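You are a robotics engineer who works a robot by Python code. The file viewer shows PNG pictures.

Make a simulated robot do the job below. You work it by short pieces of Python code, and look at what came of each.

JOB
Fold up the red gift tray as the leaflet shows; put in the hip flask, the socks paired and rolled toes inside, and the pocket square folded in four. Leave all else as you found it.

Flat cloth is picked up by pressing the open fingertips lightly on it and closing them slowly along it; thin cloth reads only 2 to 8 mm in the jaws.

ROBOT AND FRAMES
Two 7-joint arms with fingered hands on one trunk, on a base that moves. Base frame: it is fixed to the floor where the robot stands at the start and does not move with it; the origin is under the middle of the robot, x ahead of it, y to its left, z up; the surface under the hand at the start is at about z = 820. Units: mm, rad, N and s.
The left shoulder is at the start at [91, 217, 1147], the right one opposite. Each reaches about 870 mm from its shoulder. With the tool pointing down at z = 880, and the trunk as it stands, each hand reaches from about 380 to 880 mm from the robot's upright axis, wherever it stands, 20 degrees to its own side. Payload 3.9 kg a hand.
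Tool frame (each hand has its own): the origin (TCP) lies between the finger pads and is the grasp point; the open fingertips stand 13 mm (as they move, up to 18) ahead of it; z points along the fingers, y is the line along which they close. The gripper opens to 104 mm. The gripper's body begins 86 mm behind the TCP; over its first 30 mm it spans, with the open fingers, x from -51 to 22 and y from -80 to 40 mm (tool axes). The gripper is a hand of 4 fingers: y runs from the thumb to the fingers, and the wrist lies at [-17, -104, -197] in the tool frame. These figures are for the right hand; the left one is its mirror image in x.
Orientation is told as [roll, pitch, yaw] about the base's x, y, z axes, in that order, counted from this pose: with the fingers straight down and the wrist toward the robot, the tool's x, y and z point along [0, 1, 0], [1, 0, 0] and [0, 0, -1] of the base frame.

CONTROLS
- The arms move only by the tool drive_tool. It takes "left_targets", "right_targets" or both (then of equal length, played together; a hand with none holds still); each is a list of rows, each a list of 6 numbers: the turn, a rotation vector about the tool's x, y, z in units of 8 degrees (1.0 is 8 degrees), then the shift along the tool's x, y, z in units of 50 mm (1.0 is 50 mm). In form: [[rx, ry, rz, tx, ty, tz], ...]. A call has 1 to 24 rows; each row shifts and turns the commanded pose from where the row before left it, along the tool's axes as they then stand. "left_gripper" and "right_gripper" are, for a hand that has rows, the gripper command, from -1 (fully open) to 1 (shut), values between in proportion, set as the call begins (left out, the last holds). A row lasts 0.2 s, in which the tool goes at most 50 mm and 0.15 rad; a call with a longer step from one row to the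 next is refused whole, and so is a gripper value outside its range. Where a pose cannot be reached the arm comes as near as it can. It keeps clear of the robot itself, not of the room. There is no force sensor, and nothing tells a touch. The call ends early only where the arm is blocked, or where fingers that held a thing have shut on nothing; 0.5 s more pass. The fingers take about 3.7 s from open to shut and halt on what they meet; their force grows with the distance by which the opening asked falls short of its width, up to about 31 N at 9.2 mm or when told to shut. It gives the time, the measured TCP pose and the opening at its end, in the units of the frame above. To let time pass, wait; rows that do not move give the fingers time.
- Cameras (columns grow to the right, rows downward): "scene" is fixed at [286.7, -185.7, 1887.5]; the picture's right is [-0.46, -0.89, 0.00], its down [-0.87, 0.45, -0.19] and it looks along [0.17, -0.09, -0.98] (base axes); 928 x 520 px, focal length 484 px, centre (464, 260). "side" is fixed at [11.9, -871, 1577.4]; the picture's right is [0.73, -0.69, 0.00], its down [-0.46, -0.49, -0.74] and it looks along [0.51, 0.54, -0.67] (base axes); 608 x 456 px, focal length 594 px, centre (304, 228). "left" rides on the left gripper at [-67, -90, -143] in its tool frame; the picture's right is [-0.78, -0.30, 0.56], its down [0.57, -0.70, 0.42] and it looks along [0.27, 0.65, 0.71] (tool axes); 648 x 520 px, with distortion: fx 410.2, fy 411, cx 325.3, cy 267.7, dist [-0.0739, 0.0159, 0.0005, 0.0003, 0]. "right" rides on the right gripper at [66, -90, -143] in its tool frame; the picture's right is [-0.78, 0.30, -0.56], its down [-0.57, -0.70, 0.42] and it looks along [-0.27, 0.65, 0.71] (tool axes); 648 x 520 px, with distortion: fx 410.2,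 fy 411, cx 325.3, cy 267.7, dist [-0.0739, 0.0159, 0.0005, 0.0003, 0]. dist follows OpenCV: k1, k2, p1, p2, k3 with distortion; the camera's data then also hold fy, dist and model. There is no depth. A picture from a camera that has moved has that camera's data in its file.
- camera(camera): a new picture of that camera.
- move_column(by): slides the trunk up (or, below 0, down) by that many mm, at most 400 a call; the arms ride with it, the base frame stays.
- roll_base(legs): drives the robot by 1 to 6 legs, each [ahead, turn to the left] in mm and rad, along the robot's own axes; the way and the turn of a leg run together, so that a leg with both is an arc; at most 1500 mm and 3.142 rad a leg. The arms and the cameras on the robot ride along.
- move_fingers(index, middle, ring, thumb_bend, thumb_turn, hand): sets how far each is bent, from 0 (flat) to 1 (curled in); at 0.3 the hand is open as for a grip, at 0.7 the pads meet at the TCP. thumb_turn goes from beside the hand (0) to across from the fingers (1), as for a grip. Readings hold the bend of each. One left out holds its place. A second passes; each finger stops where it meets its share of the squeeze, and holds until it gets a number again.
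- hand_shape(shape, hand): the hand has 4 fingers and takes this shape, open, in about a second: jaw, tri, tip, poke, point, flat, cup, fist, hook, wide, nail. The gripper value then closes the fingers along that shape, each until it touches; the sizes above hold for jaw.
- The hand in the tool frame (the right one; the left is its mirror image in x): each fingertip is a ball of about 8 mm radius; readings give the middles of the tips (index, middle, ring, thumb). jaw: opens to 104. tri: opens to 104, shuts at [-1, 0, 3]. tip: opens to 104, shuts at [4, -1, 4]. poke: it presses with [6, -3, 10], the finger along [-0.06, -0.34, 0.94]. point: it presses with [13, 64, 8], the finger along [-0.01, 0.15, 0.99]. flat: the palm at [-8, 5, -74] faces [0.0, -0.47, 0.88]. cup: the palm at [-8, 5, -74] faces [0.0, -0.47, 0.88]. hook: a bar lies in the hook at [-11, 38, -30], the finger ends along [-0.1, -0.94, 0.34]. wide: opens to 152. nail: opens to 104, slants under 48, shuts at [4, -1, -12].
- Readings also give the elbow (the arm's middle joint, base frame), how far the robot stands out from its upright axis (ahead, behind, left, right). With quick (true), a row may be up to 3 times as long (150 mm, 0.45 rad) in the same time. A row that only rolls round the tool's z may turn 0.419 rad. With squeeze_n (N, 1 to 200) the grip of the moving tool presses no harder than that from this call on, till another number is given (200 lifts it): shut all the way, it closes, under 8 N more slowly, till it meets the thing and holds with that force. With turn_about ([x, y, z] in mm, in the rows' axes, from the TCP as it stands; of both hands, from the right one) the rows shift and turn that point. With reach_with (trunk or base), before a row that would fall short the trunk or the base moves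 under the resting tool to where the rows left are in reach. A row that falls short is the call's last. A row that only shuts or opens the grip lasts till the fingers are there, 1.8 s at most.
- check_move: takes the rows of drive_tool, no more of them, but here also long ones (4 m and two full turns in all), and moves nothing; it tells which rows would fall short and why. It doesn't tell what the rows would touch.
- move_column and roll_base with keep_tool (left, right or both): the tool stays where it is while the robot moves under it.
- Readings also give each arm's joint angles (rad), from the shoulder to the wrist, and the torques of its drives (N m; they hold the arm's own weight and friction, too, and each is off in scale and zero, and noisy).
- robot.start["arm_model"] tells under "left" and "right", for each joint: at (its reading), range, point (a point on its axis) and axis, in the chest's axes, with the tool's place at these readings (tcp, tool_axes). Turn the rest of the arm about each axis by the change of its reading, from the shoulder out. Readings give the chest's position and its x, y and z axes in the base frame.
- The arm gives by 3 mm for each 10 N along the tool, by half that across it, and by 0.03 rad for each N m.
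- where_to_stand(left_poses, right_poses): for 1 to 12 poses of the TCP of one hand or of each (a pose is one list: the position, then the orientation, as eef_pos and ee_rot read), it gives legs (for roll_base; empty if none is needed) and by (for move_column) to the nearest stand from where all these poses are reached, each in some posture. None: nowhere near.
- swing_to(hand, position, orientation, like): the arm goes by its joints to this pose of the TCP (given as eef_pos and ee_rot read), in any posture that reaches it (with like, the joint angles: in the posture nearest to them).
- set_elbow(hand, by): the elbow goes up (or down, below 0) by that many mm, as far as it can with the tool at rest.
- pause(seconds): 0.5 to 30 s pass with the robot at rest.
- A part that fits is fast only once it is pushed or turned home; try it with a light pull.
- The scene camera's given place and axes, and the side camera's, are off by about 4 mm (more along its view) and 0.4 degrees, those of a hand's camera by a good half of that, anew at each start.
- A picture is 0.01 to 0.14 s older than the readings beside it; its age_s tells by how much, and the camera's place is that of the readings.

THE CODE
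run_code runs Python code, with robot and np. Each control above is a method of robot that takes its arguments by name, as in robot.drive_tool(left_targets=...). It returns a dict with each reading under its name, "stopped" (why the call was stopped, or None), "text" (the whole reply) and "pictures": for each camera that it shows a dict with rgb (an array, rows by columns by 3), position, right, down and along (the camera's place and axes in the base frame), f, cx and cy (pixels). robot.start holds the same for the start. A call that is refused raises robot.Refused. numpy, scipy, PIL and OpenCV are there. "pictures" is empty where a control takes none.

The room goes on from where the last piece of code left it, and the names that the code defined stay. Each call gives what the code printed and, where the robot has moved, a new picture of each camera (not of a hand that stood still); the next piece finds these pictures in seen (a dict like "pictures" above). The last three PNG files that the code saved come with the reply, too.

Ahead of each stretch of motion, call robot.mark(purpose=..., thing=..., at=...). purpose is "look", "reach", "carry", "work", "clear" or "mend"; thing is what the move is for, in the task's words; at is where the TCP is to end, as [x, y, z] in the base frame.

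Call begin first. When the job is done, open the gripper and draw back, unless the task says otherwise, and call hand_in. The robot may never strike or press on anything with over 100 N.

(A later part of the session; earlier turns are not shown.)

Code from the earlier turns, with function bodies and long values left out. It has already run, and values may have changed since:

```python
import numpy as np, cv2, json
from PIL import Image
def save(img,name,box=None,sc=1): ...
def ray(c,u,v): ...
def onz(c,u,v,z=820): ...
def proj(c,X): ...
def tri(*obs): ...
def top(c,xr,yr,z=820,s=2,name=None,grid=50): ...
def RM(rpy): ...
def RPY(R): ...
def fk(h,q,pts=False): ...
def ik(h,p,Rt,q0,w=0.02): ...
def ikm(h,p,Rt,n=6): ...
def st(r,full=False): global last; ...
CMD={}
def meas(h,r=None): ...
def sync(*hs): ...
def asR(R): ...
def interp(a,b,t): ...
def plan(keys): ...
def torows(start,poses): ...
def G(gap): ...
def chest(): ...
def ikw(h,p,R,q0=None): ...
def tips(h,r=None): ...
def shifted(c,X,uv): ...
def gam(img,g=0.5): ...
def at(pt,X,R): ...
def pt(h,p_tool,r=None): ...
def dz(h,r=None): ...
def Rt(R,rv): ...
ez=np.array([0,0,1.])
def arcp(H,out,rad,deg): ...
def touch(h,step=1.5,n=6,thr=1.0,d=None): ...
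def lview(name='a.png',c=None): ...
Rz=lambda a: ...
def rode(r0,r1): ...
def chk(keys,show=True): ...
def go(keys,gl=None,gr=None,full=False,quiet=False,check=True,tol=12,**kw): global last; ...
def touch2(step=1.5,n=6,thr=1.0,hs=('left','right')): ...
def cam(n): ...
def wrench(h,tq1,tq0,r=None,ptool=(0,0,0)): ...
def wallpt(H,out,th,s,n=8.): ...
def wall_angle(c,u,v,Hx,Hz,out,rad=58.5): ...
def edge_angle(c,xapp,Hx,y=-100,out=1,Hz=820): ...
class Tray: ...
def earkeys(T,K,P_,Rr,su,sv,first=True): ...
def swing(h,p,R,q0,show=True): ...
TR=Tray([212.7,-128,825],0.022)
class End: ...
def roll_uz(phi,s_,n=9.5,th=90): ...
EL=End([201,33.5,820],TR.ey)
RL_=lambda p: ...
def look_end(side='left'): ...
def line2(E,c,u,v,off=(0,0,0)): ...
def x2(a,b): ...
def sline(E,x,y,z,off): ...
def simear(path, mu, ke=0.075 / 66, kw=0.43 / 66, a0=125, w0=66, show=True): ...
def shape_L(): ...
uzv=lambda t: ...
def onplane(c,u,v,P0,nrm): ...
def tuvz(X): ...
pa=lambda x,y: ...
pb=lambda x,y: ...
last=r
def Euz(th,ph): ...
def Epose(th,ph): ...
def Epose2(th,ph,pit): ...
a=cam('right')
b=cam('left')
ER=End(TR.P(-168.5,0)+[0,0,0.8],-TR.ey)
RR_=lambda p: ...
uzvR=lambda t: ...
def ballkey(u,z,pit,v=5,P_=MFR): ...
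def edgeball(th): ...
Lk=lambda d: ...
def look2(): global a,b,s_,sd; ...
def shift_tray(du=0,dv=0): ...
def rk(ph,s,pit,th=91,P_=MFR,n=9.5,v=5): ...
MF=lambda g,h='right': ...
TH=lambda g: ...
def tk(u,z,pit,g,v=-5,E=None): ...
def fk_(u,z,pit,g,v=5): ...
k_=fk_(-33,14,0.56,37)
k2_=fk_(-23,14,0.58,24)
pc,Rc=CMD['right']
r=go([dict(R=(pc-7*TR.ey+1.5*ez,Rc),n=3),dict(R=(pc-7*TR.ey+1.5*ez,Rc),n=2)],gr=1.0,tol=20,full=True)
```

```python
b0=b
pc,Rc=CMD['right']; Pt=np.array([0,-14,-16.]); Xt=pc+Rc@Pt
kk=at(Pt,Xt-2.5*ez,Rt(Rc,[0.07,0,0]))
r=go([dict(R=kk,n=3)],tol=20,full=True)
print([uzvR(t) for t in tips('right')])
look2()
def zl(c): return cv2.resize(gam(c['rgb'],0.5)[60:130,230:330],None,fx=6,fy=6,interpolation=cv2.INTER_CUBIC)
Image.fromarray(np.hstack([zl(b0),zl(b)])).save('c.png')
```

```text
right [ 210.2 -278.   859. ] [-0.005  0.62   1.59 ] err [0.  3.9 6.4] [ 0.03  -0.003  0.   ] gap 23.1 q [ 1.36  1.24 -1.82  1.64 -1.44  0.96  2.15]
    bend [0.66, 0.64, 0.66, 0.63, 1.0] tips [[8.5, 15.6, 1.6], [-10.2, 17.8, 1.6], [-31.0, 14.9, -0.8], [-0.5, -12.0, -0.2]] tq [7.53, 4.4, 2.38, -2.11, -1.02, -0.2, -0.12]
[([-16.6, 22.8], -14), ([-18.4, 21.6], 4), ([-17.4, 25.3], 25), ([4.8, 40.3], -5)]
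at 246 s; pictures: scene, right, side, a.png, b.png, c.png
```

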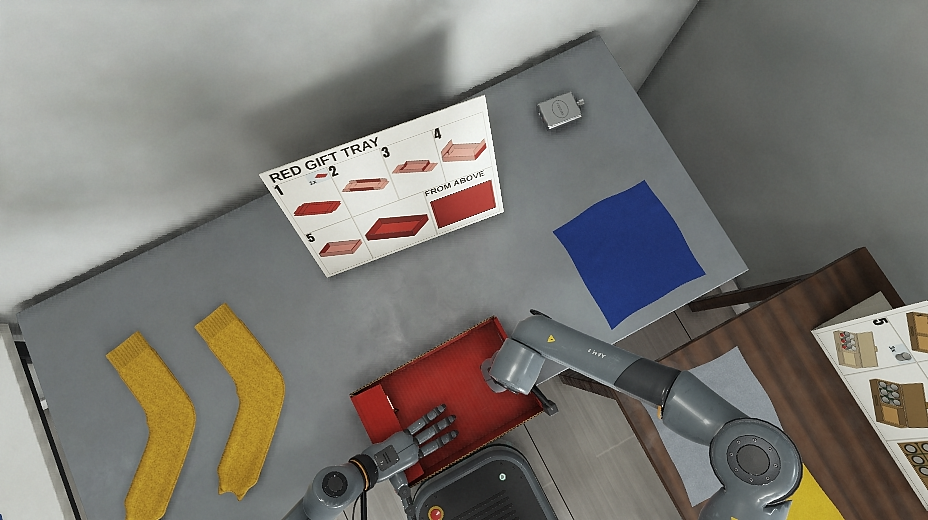

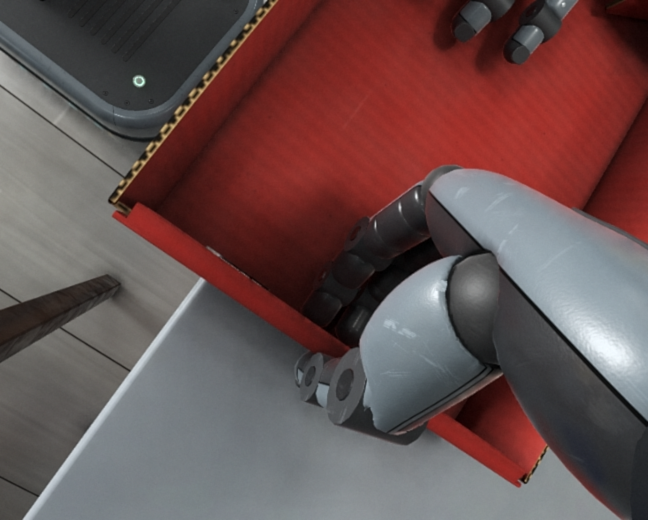

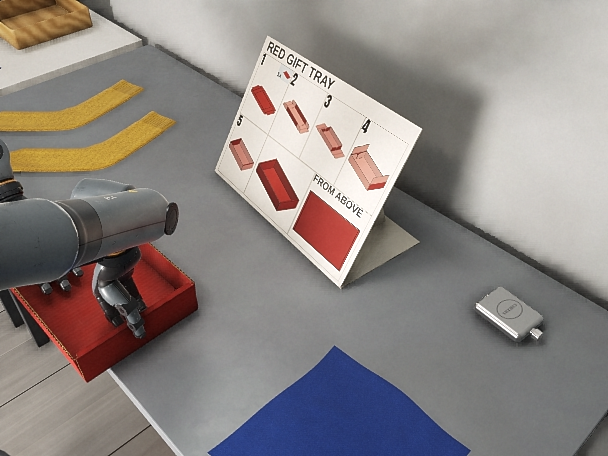

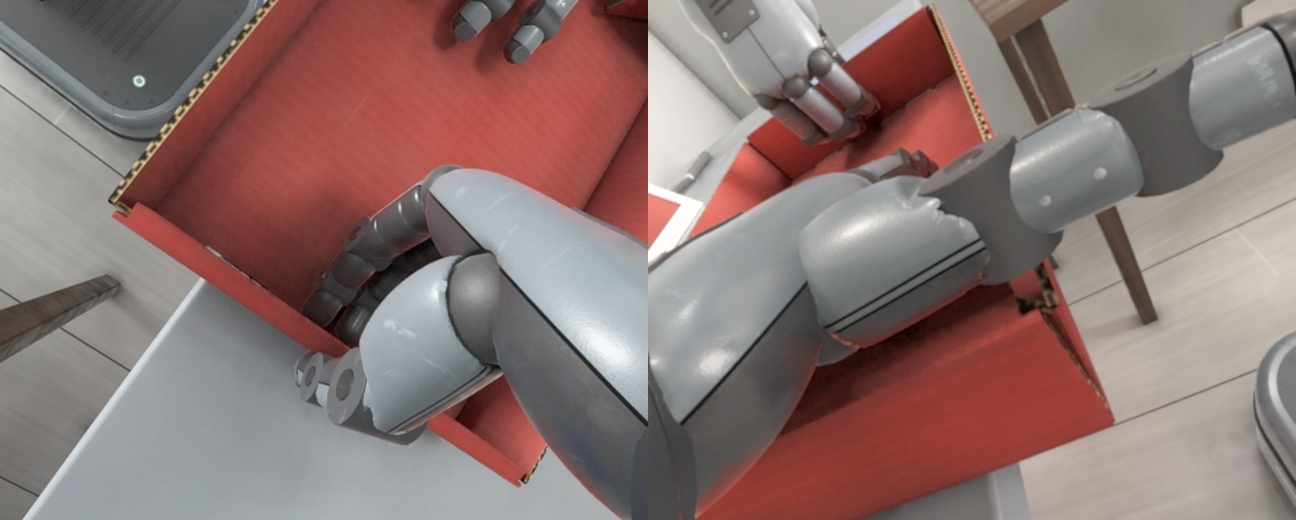

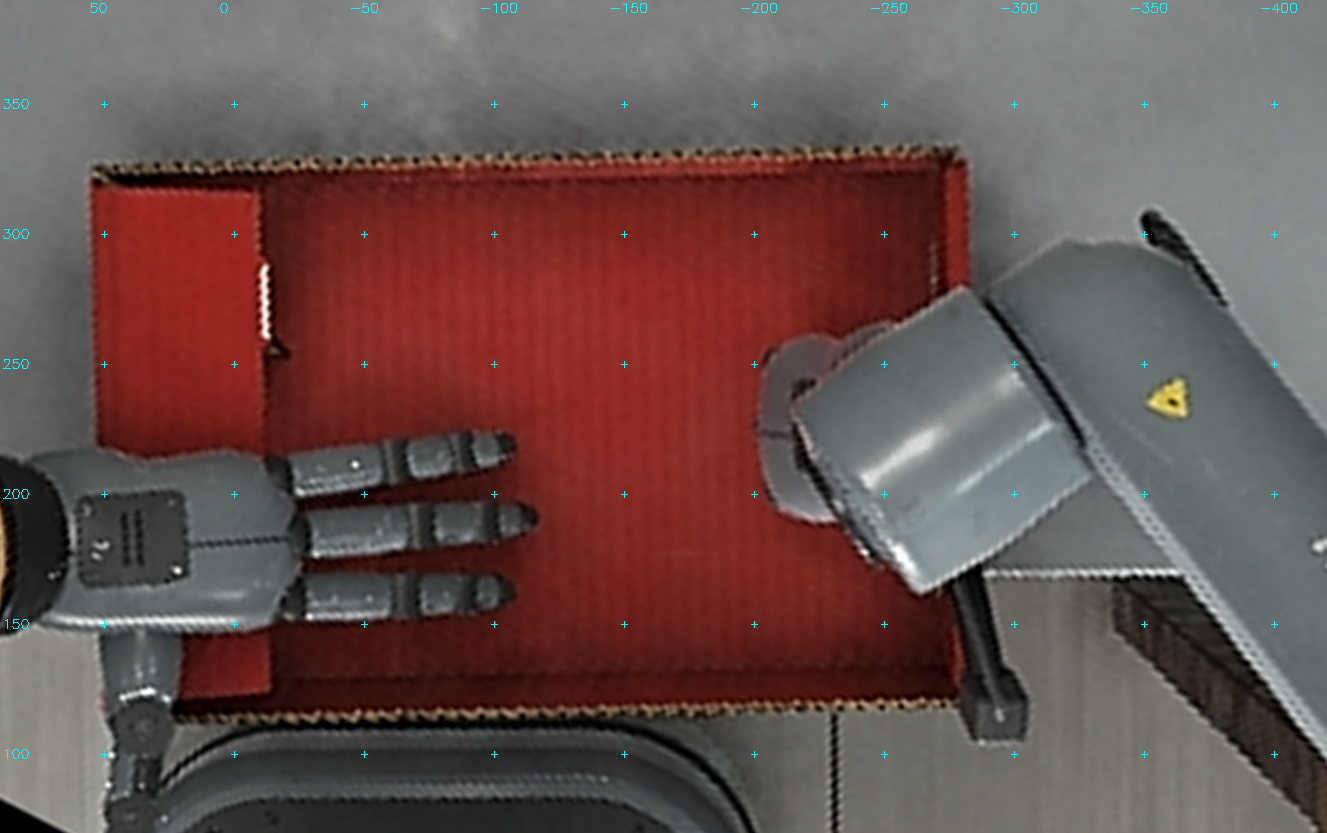

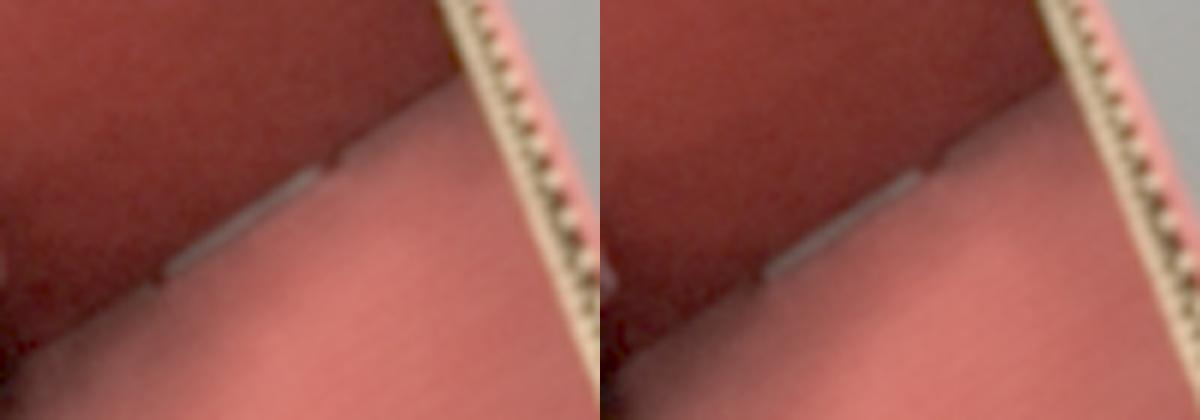

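```python
b0=b
pm,Rm=meas('right'); Rn=RR_(0.6)
kk=(pm+2.5*TR.ey-1*ez,Rn)
r=go([dict(R=kk,n=3)],gr=G(29),tol=20,full=True)
print([uzvR(t) for t in tips('right')])
look2()
Image.fromarray(np.hstack([zl(b0),zl(b)])).save('c.png')
```

```text
right [ 209.7 -276.7  858.3] [1.000e-03 6.000e-01 1.595e+00] err [-0.4 -1.2  0.3] [-0.     0.001  0.002] gap 28.3 q [ 1.35  1.25 -1.81  1.64 -1.43  0.96  2.13]
    bend [0.63, 0.63, 0.64, 0.6, 1.0] tips [[8.0, 17.9, 1.8], [-11.5, 19.4, 2.0], [-31.4, 16.7, -1.3], [-0.9, -16.1, 1.2]] tq [11.14, 4.11, 6.75, -0.19, 1.06, -0.05, 0.16]
[([-19.9, 20.9], -14), ([-21.0, 19.9], 5), ([-20.7, 24.1], 25), ([7.8, 40.6], -5)]
at 247 s; pictures: scene, right, side, a.png, b.png, c.png
```

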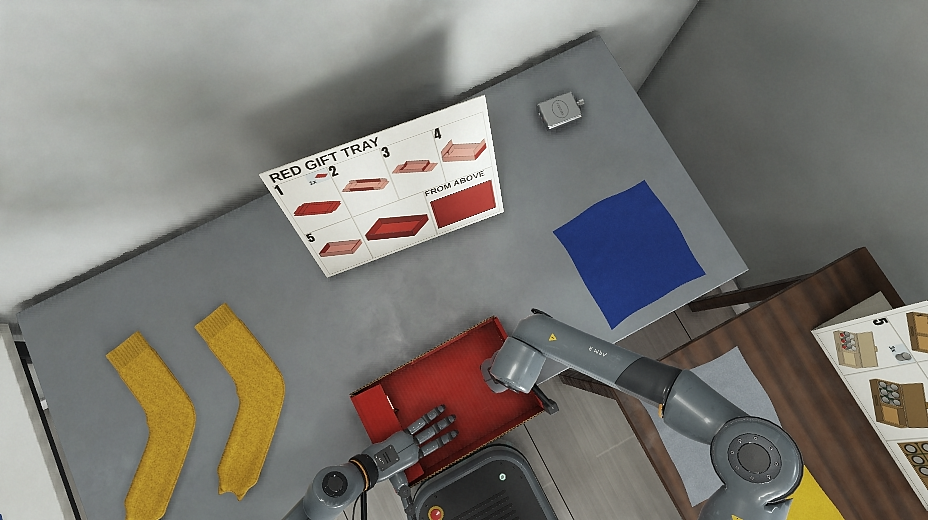

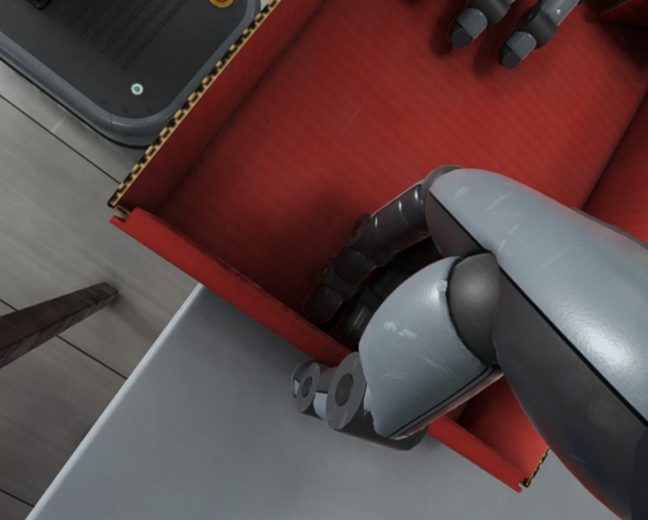

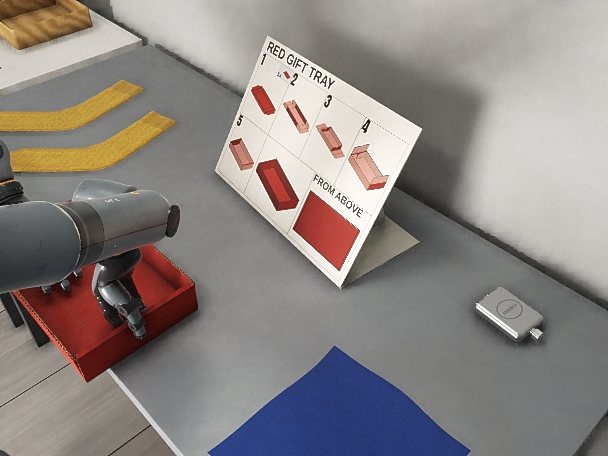

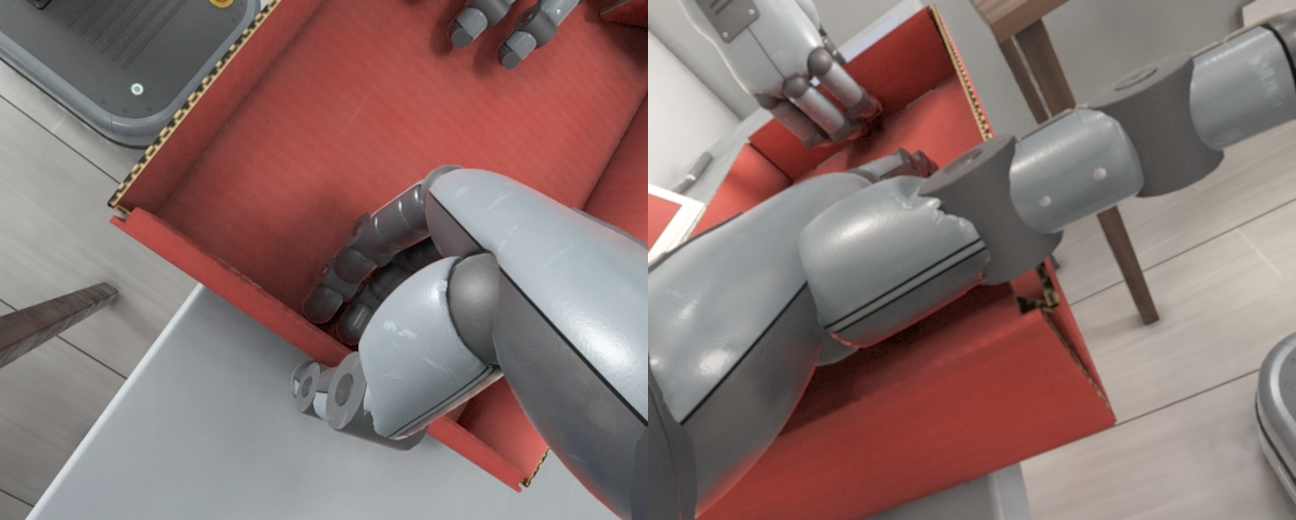

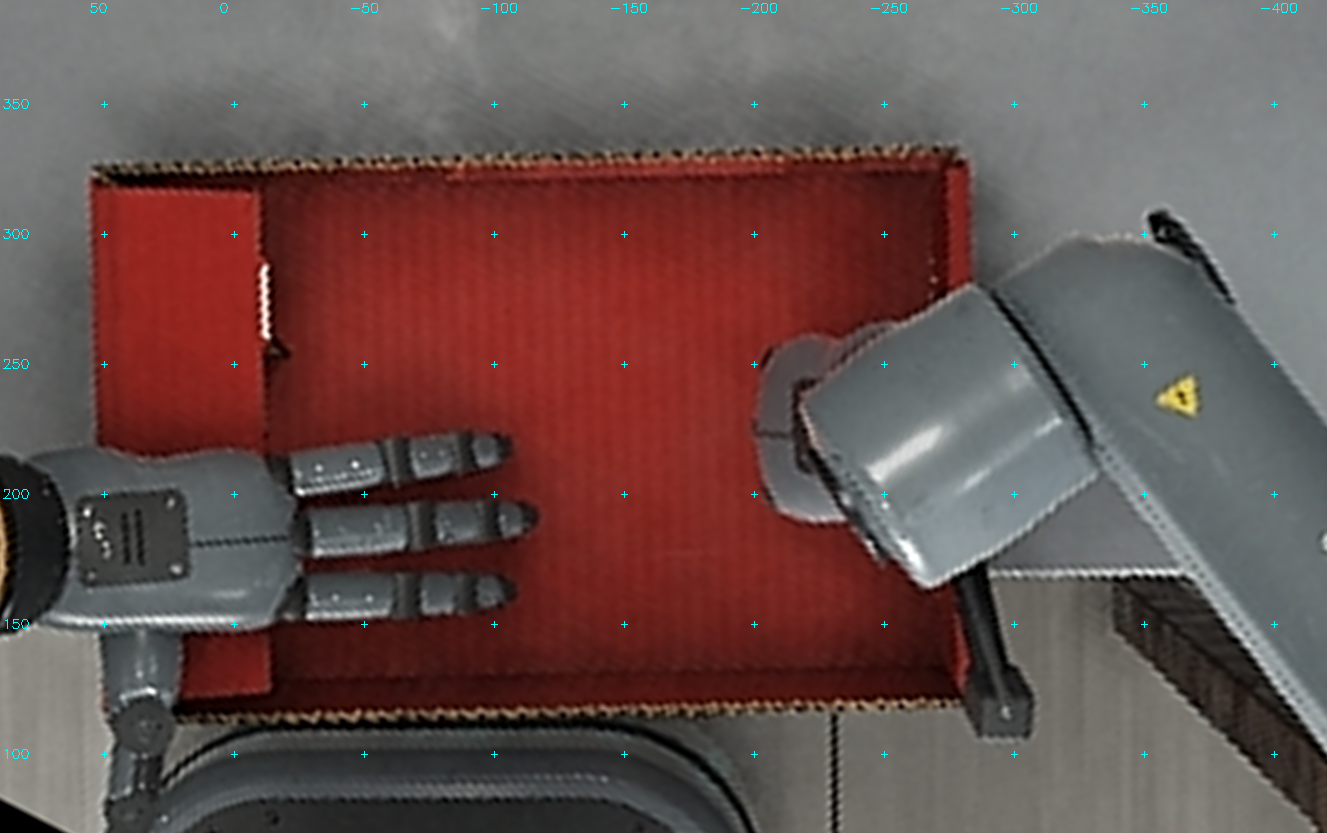

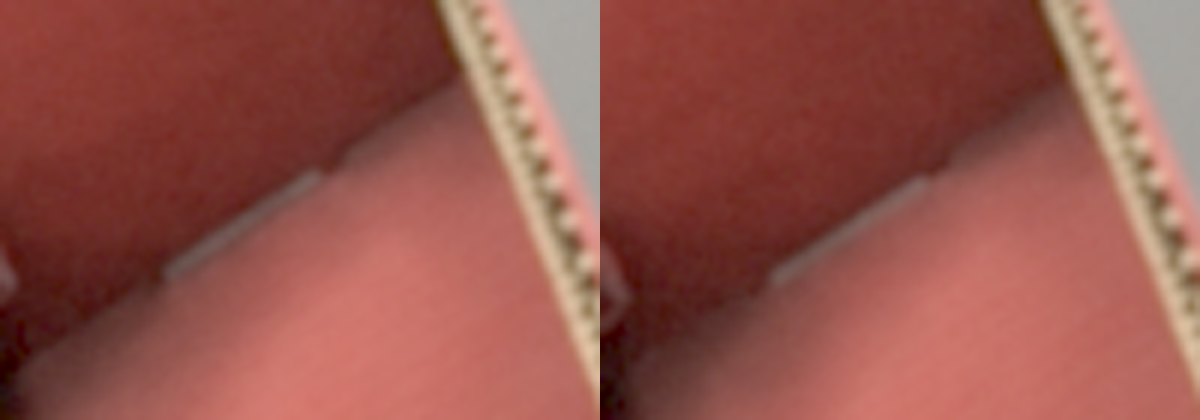

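```python
b0=b
pc,Rc=CMD['right']
robot.mark(purpose='clear',thing='red gift tray, right inner wall',at=(pc+[0,0,8]).round(0).tolist())
r=go([dict(R=(pc+[0,0,1],Rc),n=1),dict(R=(pc+[0,1,5],RR_(0.55)),n=2)],gr=G(44),tol=20,full=True)
print([uzvR(t) for t in tips('right')])
look2()
Image.fromarray(np.hstack([zl(b0),zl(b)])).save('c.png')
```

```text
right [ 209.9 -275.   863.5] [-0.002  0.553  1.593] err [-0.2 -0.5  0.5] [-0.003 -0.002  0.001] gap 44.1 q [ 1.34  1.28 -1.79  1.65 -1.38  0.94  2.08]
    bend [0.54, 0.54, 0.54, 0.52, 1.0] tips [[8.8, 29.4, 4.2], [-11.0, 28.7, 4.0], [-31.0, 28.4, 0.4], [0.1, -31.3, 3.7]] tq [10.77, 5.04, 6.3, -0.87, 0.88, 0.18, 0.05]
[([-30.6, 18.7], -15), ([-30.2, 19.2], 5), ([-31.8, 22.5], 25), ([20.8, 51.0], -6)]
at 249 s; pictures: scene, right, side, a.png, b.png, c.png
```

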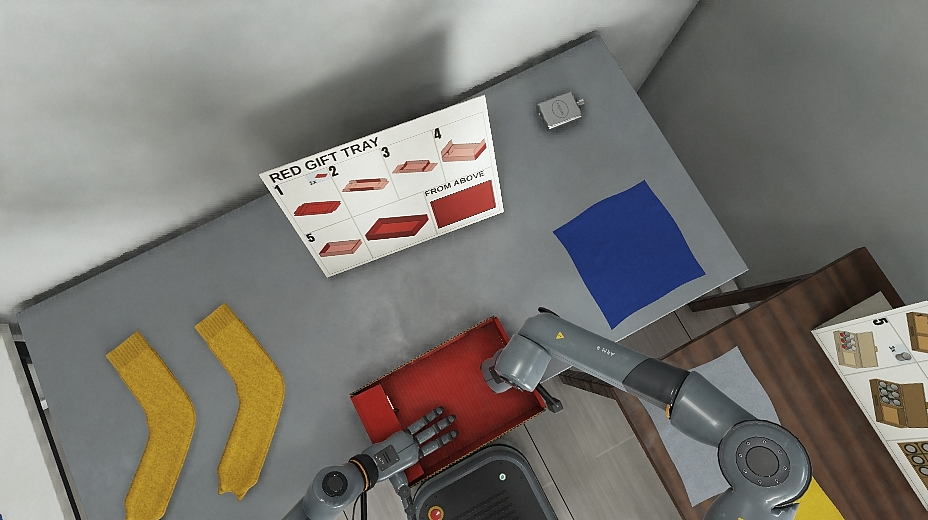

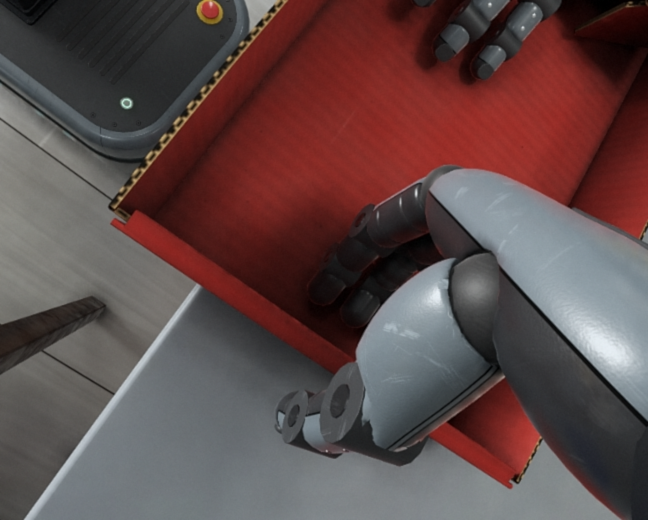

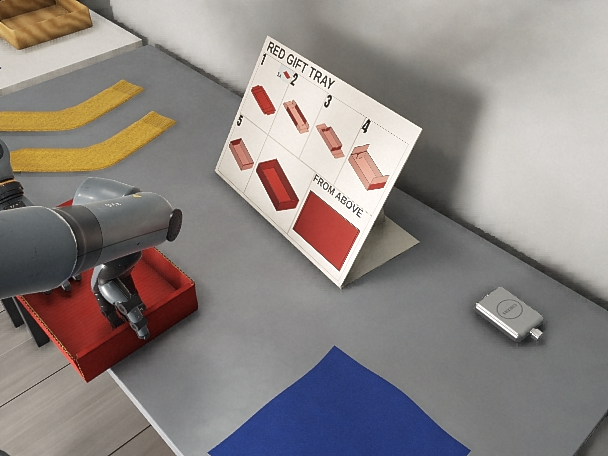

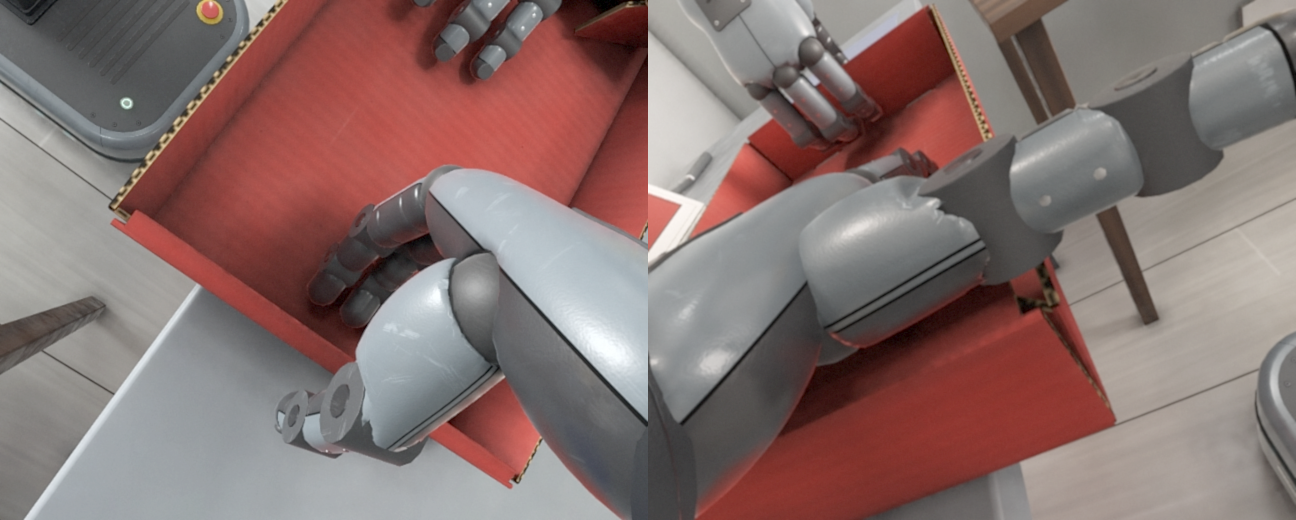

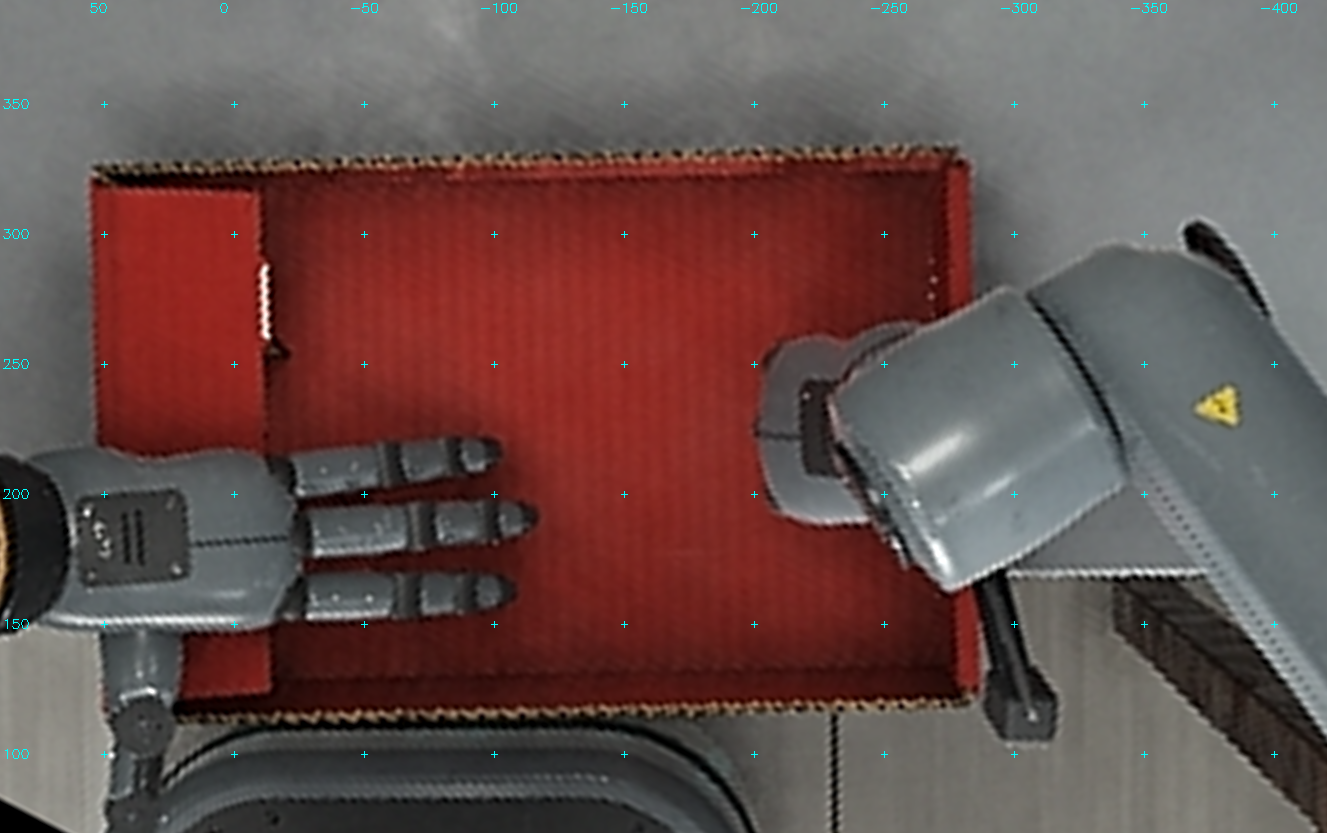

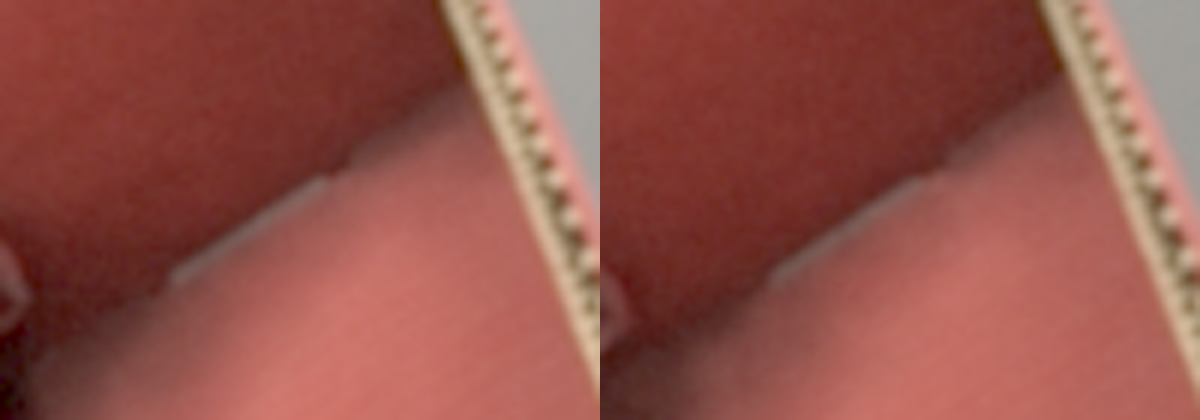

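```python
save(gam(a['rgb'],0.6),'a.png',box=(90,170,370,400),sc=4)
print('left hinge near corner',uzv(onz(b,467,422,819.5)), 'table edge pt',onz(b,375,461,818.5))
print('strip',[uzvR(onz(a,*uv,825.8+61)) for uv in ((112,224),(137,211),(300,350),(311,334))])
def lk(u,z,pit,g,v=3): return at(MF(g,'left'),EL.P(u,z,v),RL_(pit))
seq=[(36,130,-0.5,52),(38,100,-0.5,52),(10,99,-0.5,52),(-36,90,-0.5,52),(-47,79,-0.45,52),(-51,68,-0.28,52),(-51,56,-0.08,52),(-46,40,0.15,44),(-38,22,0.4,38),(-33,14,0.56,37),(-20,14,0.6,22)]
q=np.array(last['left_joint angles'])
for s4 in seq:
    p_,R_=lk(*s4); q,e,mg=ikw('left',p_,R_,q); print(s4,p_.round(0),q.round(2),round(e,2),round(mg,2))
print([j['range'] for j in robot.start['arm_model']['left']['joints']] if 'joints' in robot.start['arm_model']['left'] else robot.start['arm_model']['left'])
print(chk([dict(L=lk(*s4)) for s4 in seq]))
```

```text
left hinge near corner ([4.9, -0.5], -97) table edge pt [134.41466433  51.08082233 818.5       ]
strip [([-2.4, 61.0], -100), ([-10.5, 61.0], -96), ([-2.4, 61.0], -22), ([-9.6, 61.0], -22)]
(36, 130, -0.5, 52) [191. 114. 938.] [ 0.74  1.33 -1.29  1.79 -0.34  0.78  1.22] 0.0 0.73
(38, 100, -0.5, 52) [191. 116. 908.] [ 0.6   1.24 -1.16  1.7  -0.46  0.82  1.25] 0.0 0.81
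(10, 99, -0.5, 52) [192.  88. 907.] [ 0.59  1.18 -1.13  1.7  -0.54  0.78  1.32] 0.0 0.81
(-36, 90, -0.5, 52) [193.  42. 898.] [ 0.62  1.06 -1.15  1.68 -0.62  0.71  1.4 ] 0.0 0.83
(-47, 79, -0.45, 52) [193.  32. 888.] [ 0.66  1.03 -1.18  1.67 -0.7   0.67  1.47] 0.0 0.85
(-51, 68, -0.28, 52) [193.  29. 883.] [ 0.84  1.05 -1.33  1.69 -0.86  0.62  1.71] 0.0 0.83
(-51, 56, -0.08, 52) [193.  29. 878.] [ 1.07  1.03 -1.5   1.69 -1.06  0.62  2.02] 0.0 0.82
(-46, 40, 0.15, 44) [193.  29. 868.] [ 1.26  0.93 -1.62  1.65 -1.29  0.72  2.34] 0.0 0.66
(-38, 22, 0.4, 38) [193.  31. 856.] [ 1.06  0.75 -1.28  1.56 -1.74  1.15  2.57] 0.0 0.43
(-33, 14, 0.56, 37) [193.  34. 851.] [ 1.09  0.65 -1.29  1.49 -1.84  1.3   2.64] 0.0 0.36
(-20, 14, 0.6, 22) [193.  40. 848.] [ 1.11  0.64 -1.31  1.48 -1.85  1.32  2.65] 0.0 0.35
{'at': [1.52978, 0.62989, -1.19031, 1.77814, -2.1307, 1.55544, -1.70606], 'range': [[-1.15192, 2.96706], [-0.40143, 2.56563], [-2.56563, 2.56563], [0.03491, 2.51327], [-2.86234, 2.86234], [-2.00713, 2.00713], [-3.00197, 3.00197]], 'point': [[69.8, 153.7, 0.1], [90.4, 217.4, 18.9], [172.4, 245.2, 24.0], [373.1, 282.1, 38.4], [415.1, 177.5, 48.2], [392.6, -60.4, 27.8], [425.4, -60.5, -16.3]], 'axis': [[0.0, -0.9554, -0.2954], [0.0408, -0.2951, 0.9546], [-0.9453, -0.3209, -0.0588], [0.0823, -0.0602, -0.9948], [-0.1143, 0.991, -0.0694], [0.7952, 0.1331, 0.5916], [-0.5972, 0.0029, 0.8021]], 'slides': [False, False, False, False, False, False, False], 'tcp': [495.9, -77.7, -169.3], 'tool_axes': [[0.0032, 1.0, -0.0012], [1.0, -0.0032, -0.0057], [-0.0057, -0.0012, -1.0]]}
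21 rows; ok
True
at 249 s; pictures: scene, side, a.png
```

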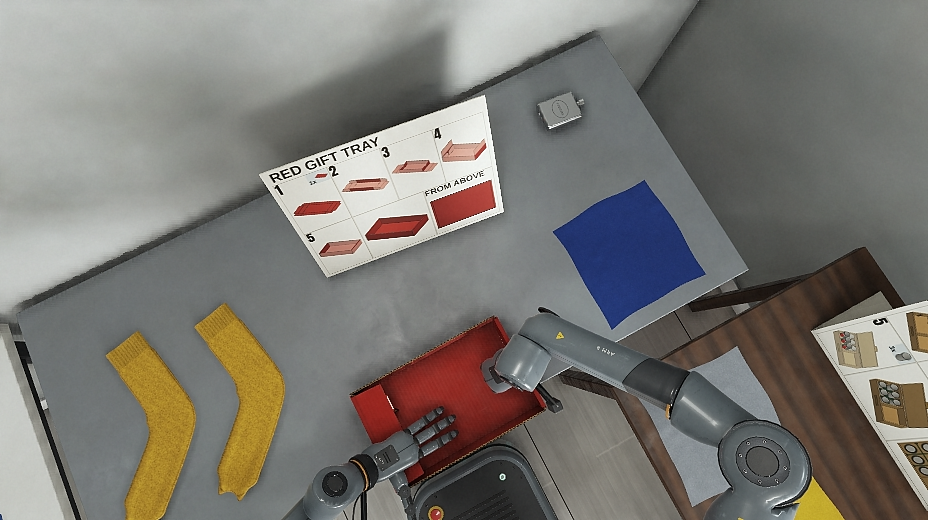

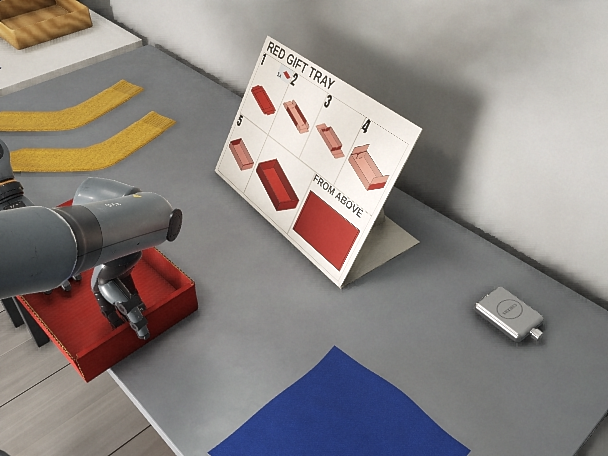

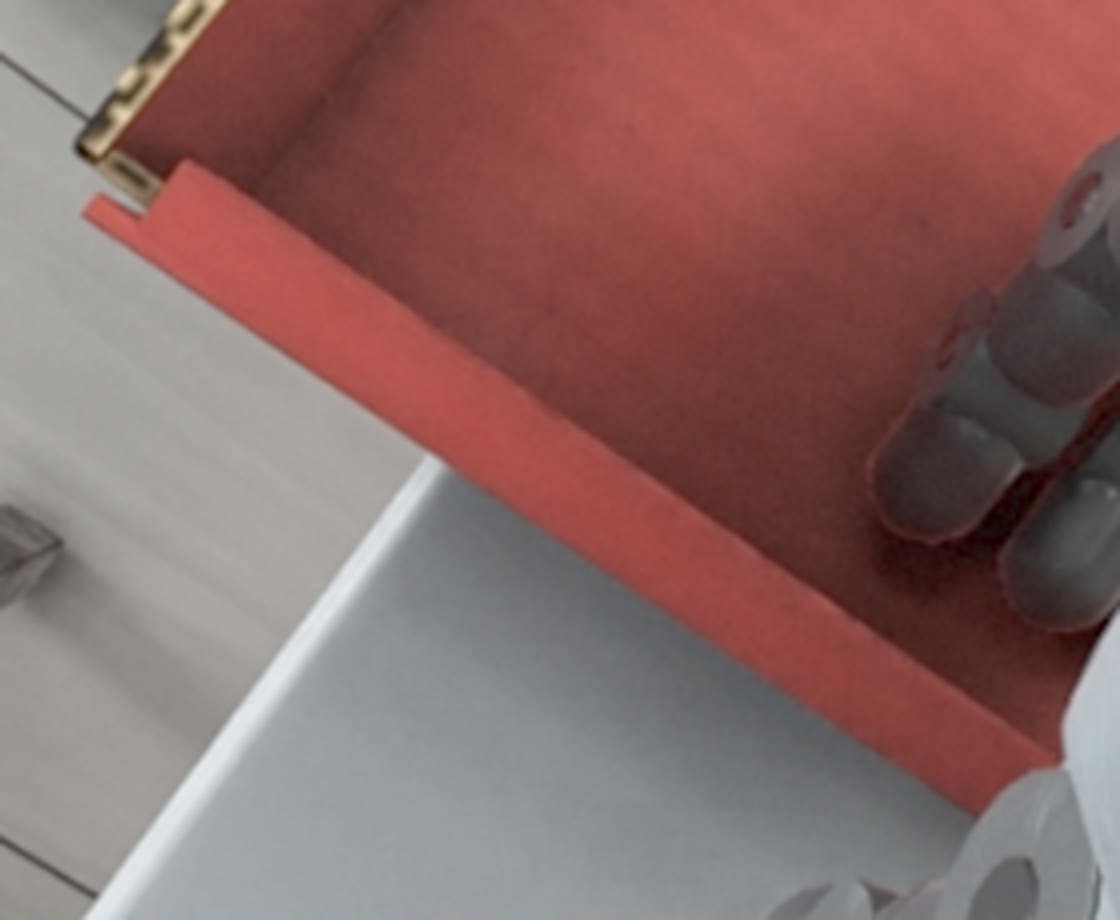

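```python
shift_tray(2.7); b0=b
ks=[dict(R=fk_(-29,48,0.42,44),v=30),dict(R=fk_(-24,76,0.22,44),v=28),dict(R=fk_(-4.5,80,0.0,44),v=20),dict(R=fk_(-4.5,72,0,44),v=8),dict(R=fk_(-4.5,61.5,0,44),v=4)]
robot.mark(purpose='work',thing='red gift tray, top of the right end wall',at=ks[-1]['R'][0].round(0).tolist())
r=go(ks,tol=20,full=True)
print([uzvR(t) for t in tips('right')])
look2()
Image.fromarray(np.hstack([zl(b0),zl(b)])).save('c.png')
```

```text
right [ 211.4 -304.1  896.6] [-0.009 -0.007  1.595] err [0.7 0.5 5.1] [ 0.007 -0.009  0.002] gap 43.9 q [ 1.01  1.5  -1.58  1.55 -0.64  0.98  1.29]
    bend [0.54, 0.55, 0.54, 0.52, 1.0] tips [[8.8, 29.4, 4.2], [-10.7, 28.8, 2.6], [-31.0, 28.4, 0.4], [0.1, -31.3, 3.7]] tq [6.1, 7.18, 4.26, -1.33, -0.22, -0.52, -0.15]
[([-5.4, 66.7], -14), ([-4.8, 68.5], 5), ([-4.4, 70.9], 26), ([55.3, 66.9], -5)]
at 251 s; pictures: scene, right, side, a.png, b.png, c.png
```

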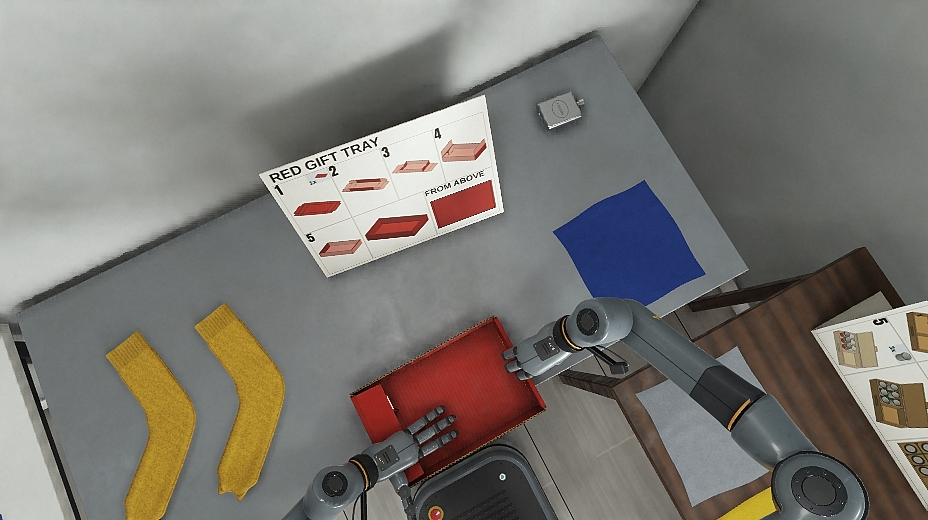

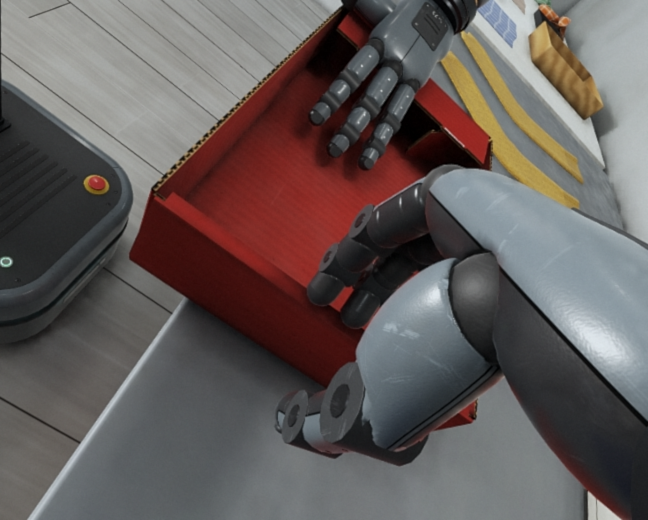

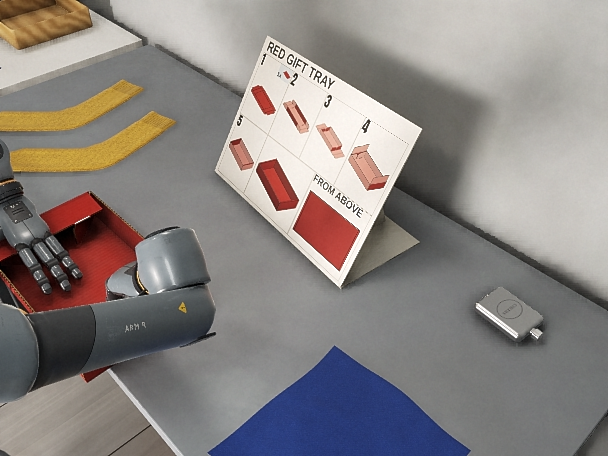

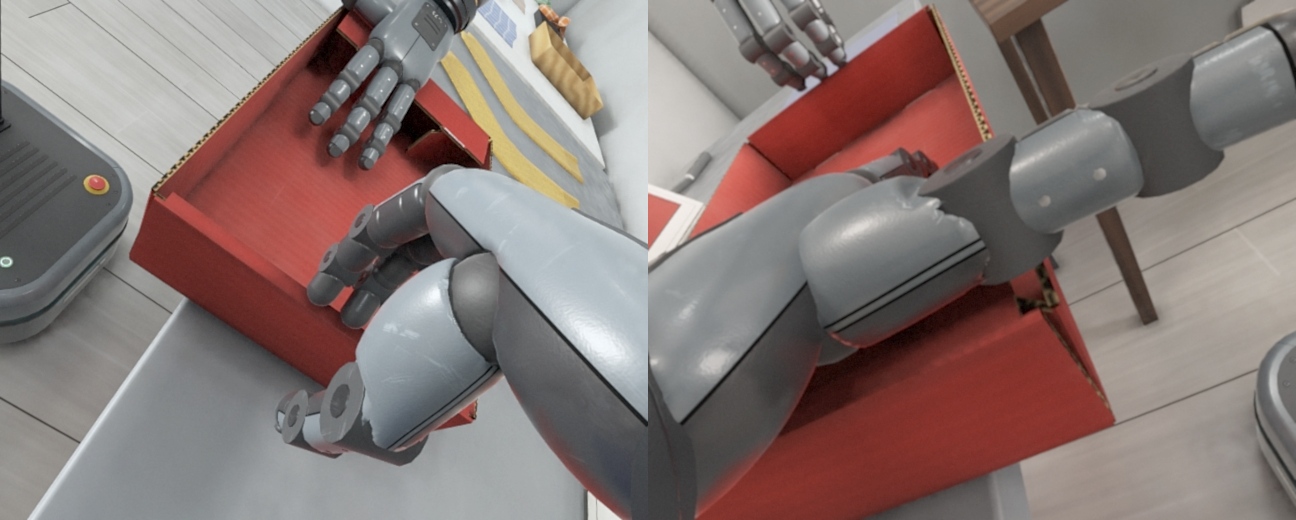

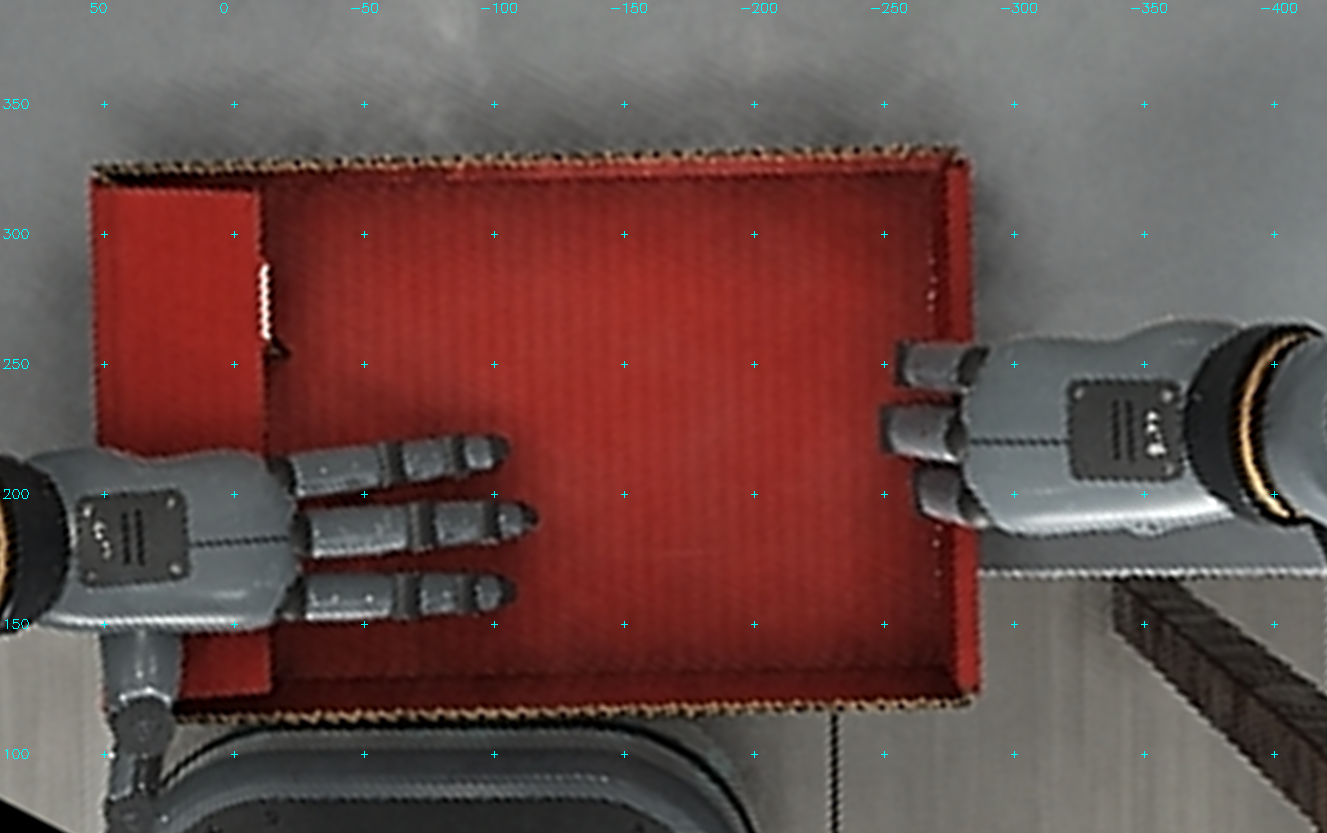

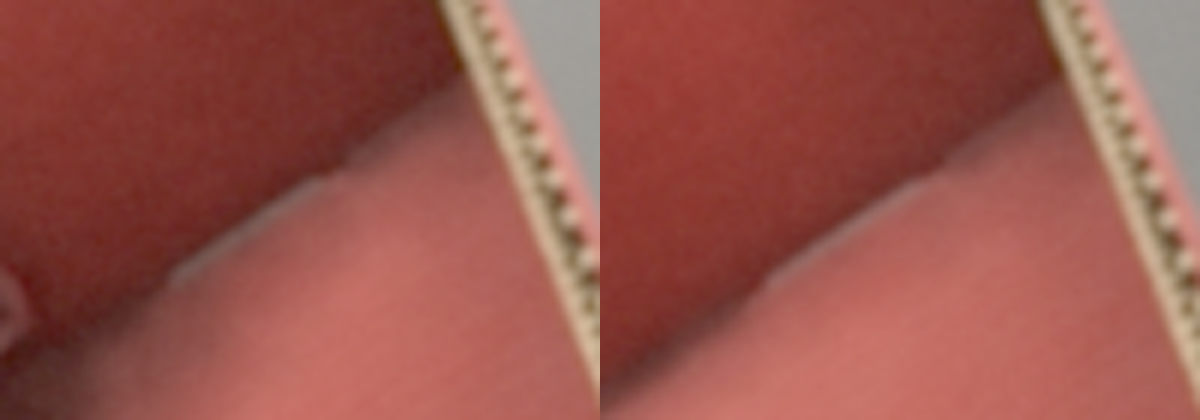

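```python
b0=b
r=go([dict(R=fk_(-5.3,57,0,44),v=2.5)],tol=20,full=True)
print([uzvR(t) for t in tips('right')])
b=cam('left')
Image.fromarray(np.hstack([zl(b0),zl(b)])).save('c.png')
save(gam(b['rgb'],0.6),'b.png',box=(70,0,350,210),sc=4)
```

```text
right [ 211.4 -302.4  895.9] [-0.014 -0.012  1.597] err [0.7 1.4 8.9] [ 0.012 -0.014  0.004] gap 44.3 q [ 1.    1.5  -1.57  1.55 -0.63  0.97  1.28]
    bend [0.52, 0.56, 0.54, 0.52, 1.0] tips [[10.5, 30.6, 3.4], [-12.4, 26.6, 3.1], [-31.0, 28.4, 0.4], [0.1, -31.3, 3.7]] tq [4.61, 6.14, 2.04, -1.35, -0.92, -1.4, -0.15]
[([-8.3, 66.9], -16), ([-4.4, 67.5], 7), ([-6.2, 70.5], 26), ([53.5, 66.0], -5)]
at 252 s; pictures: scene, side, c.png, b.png
```

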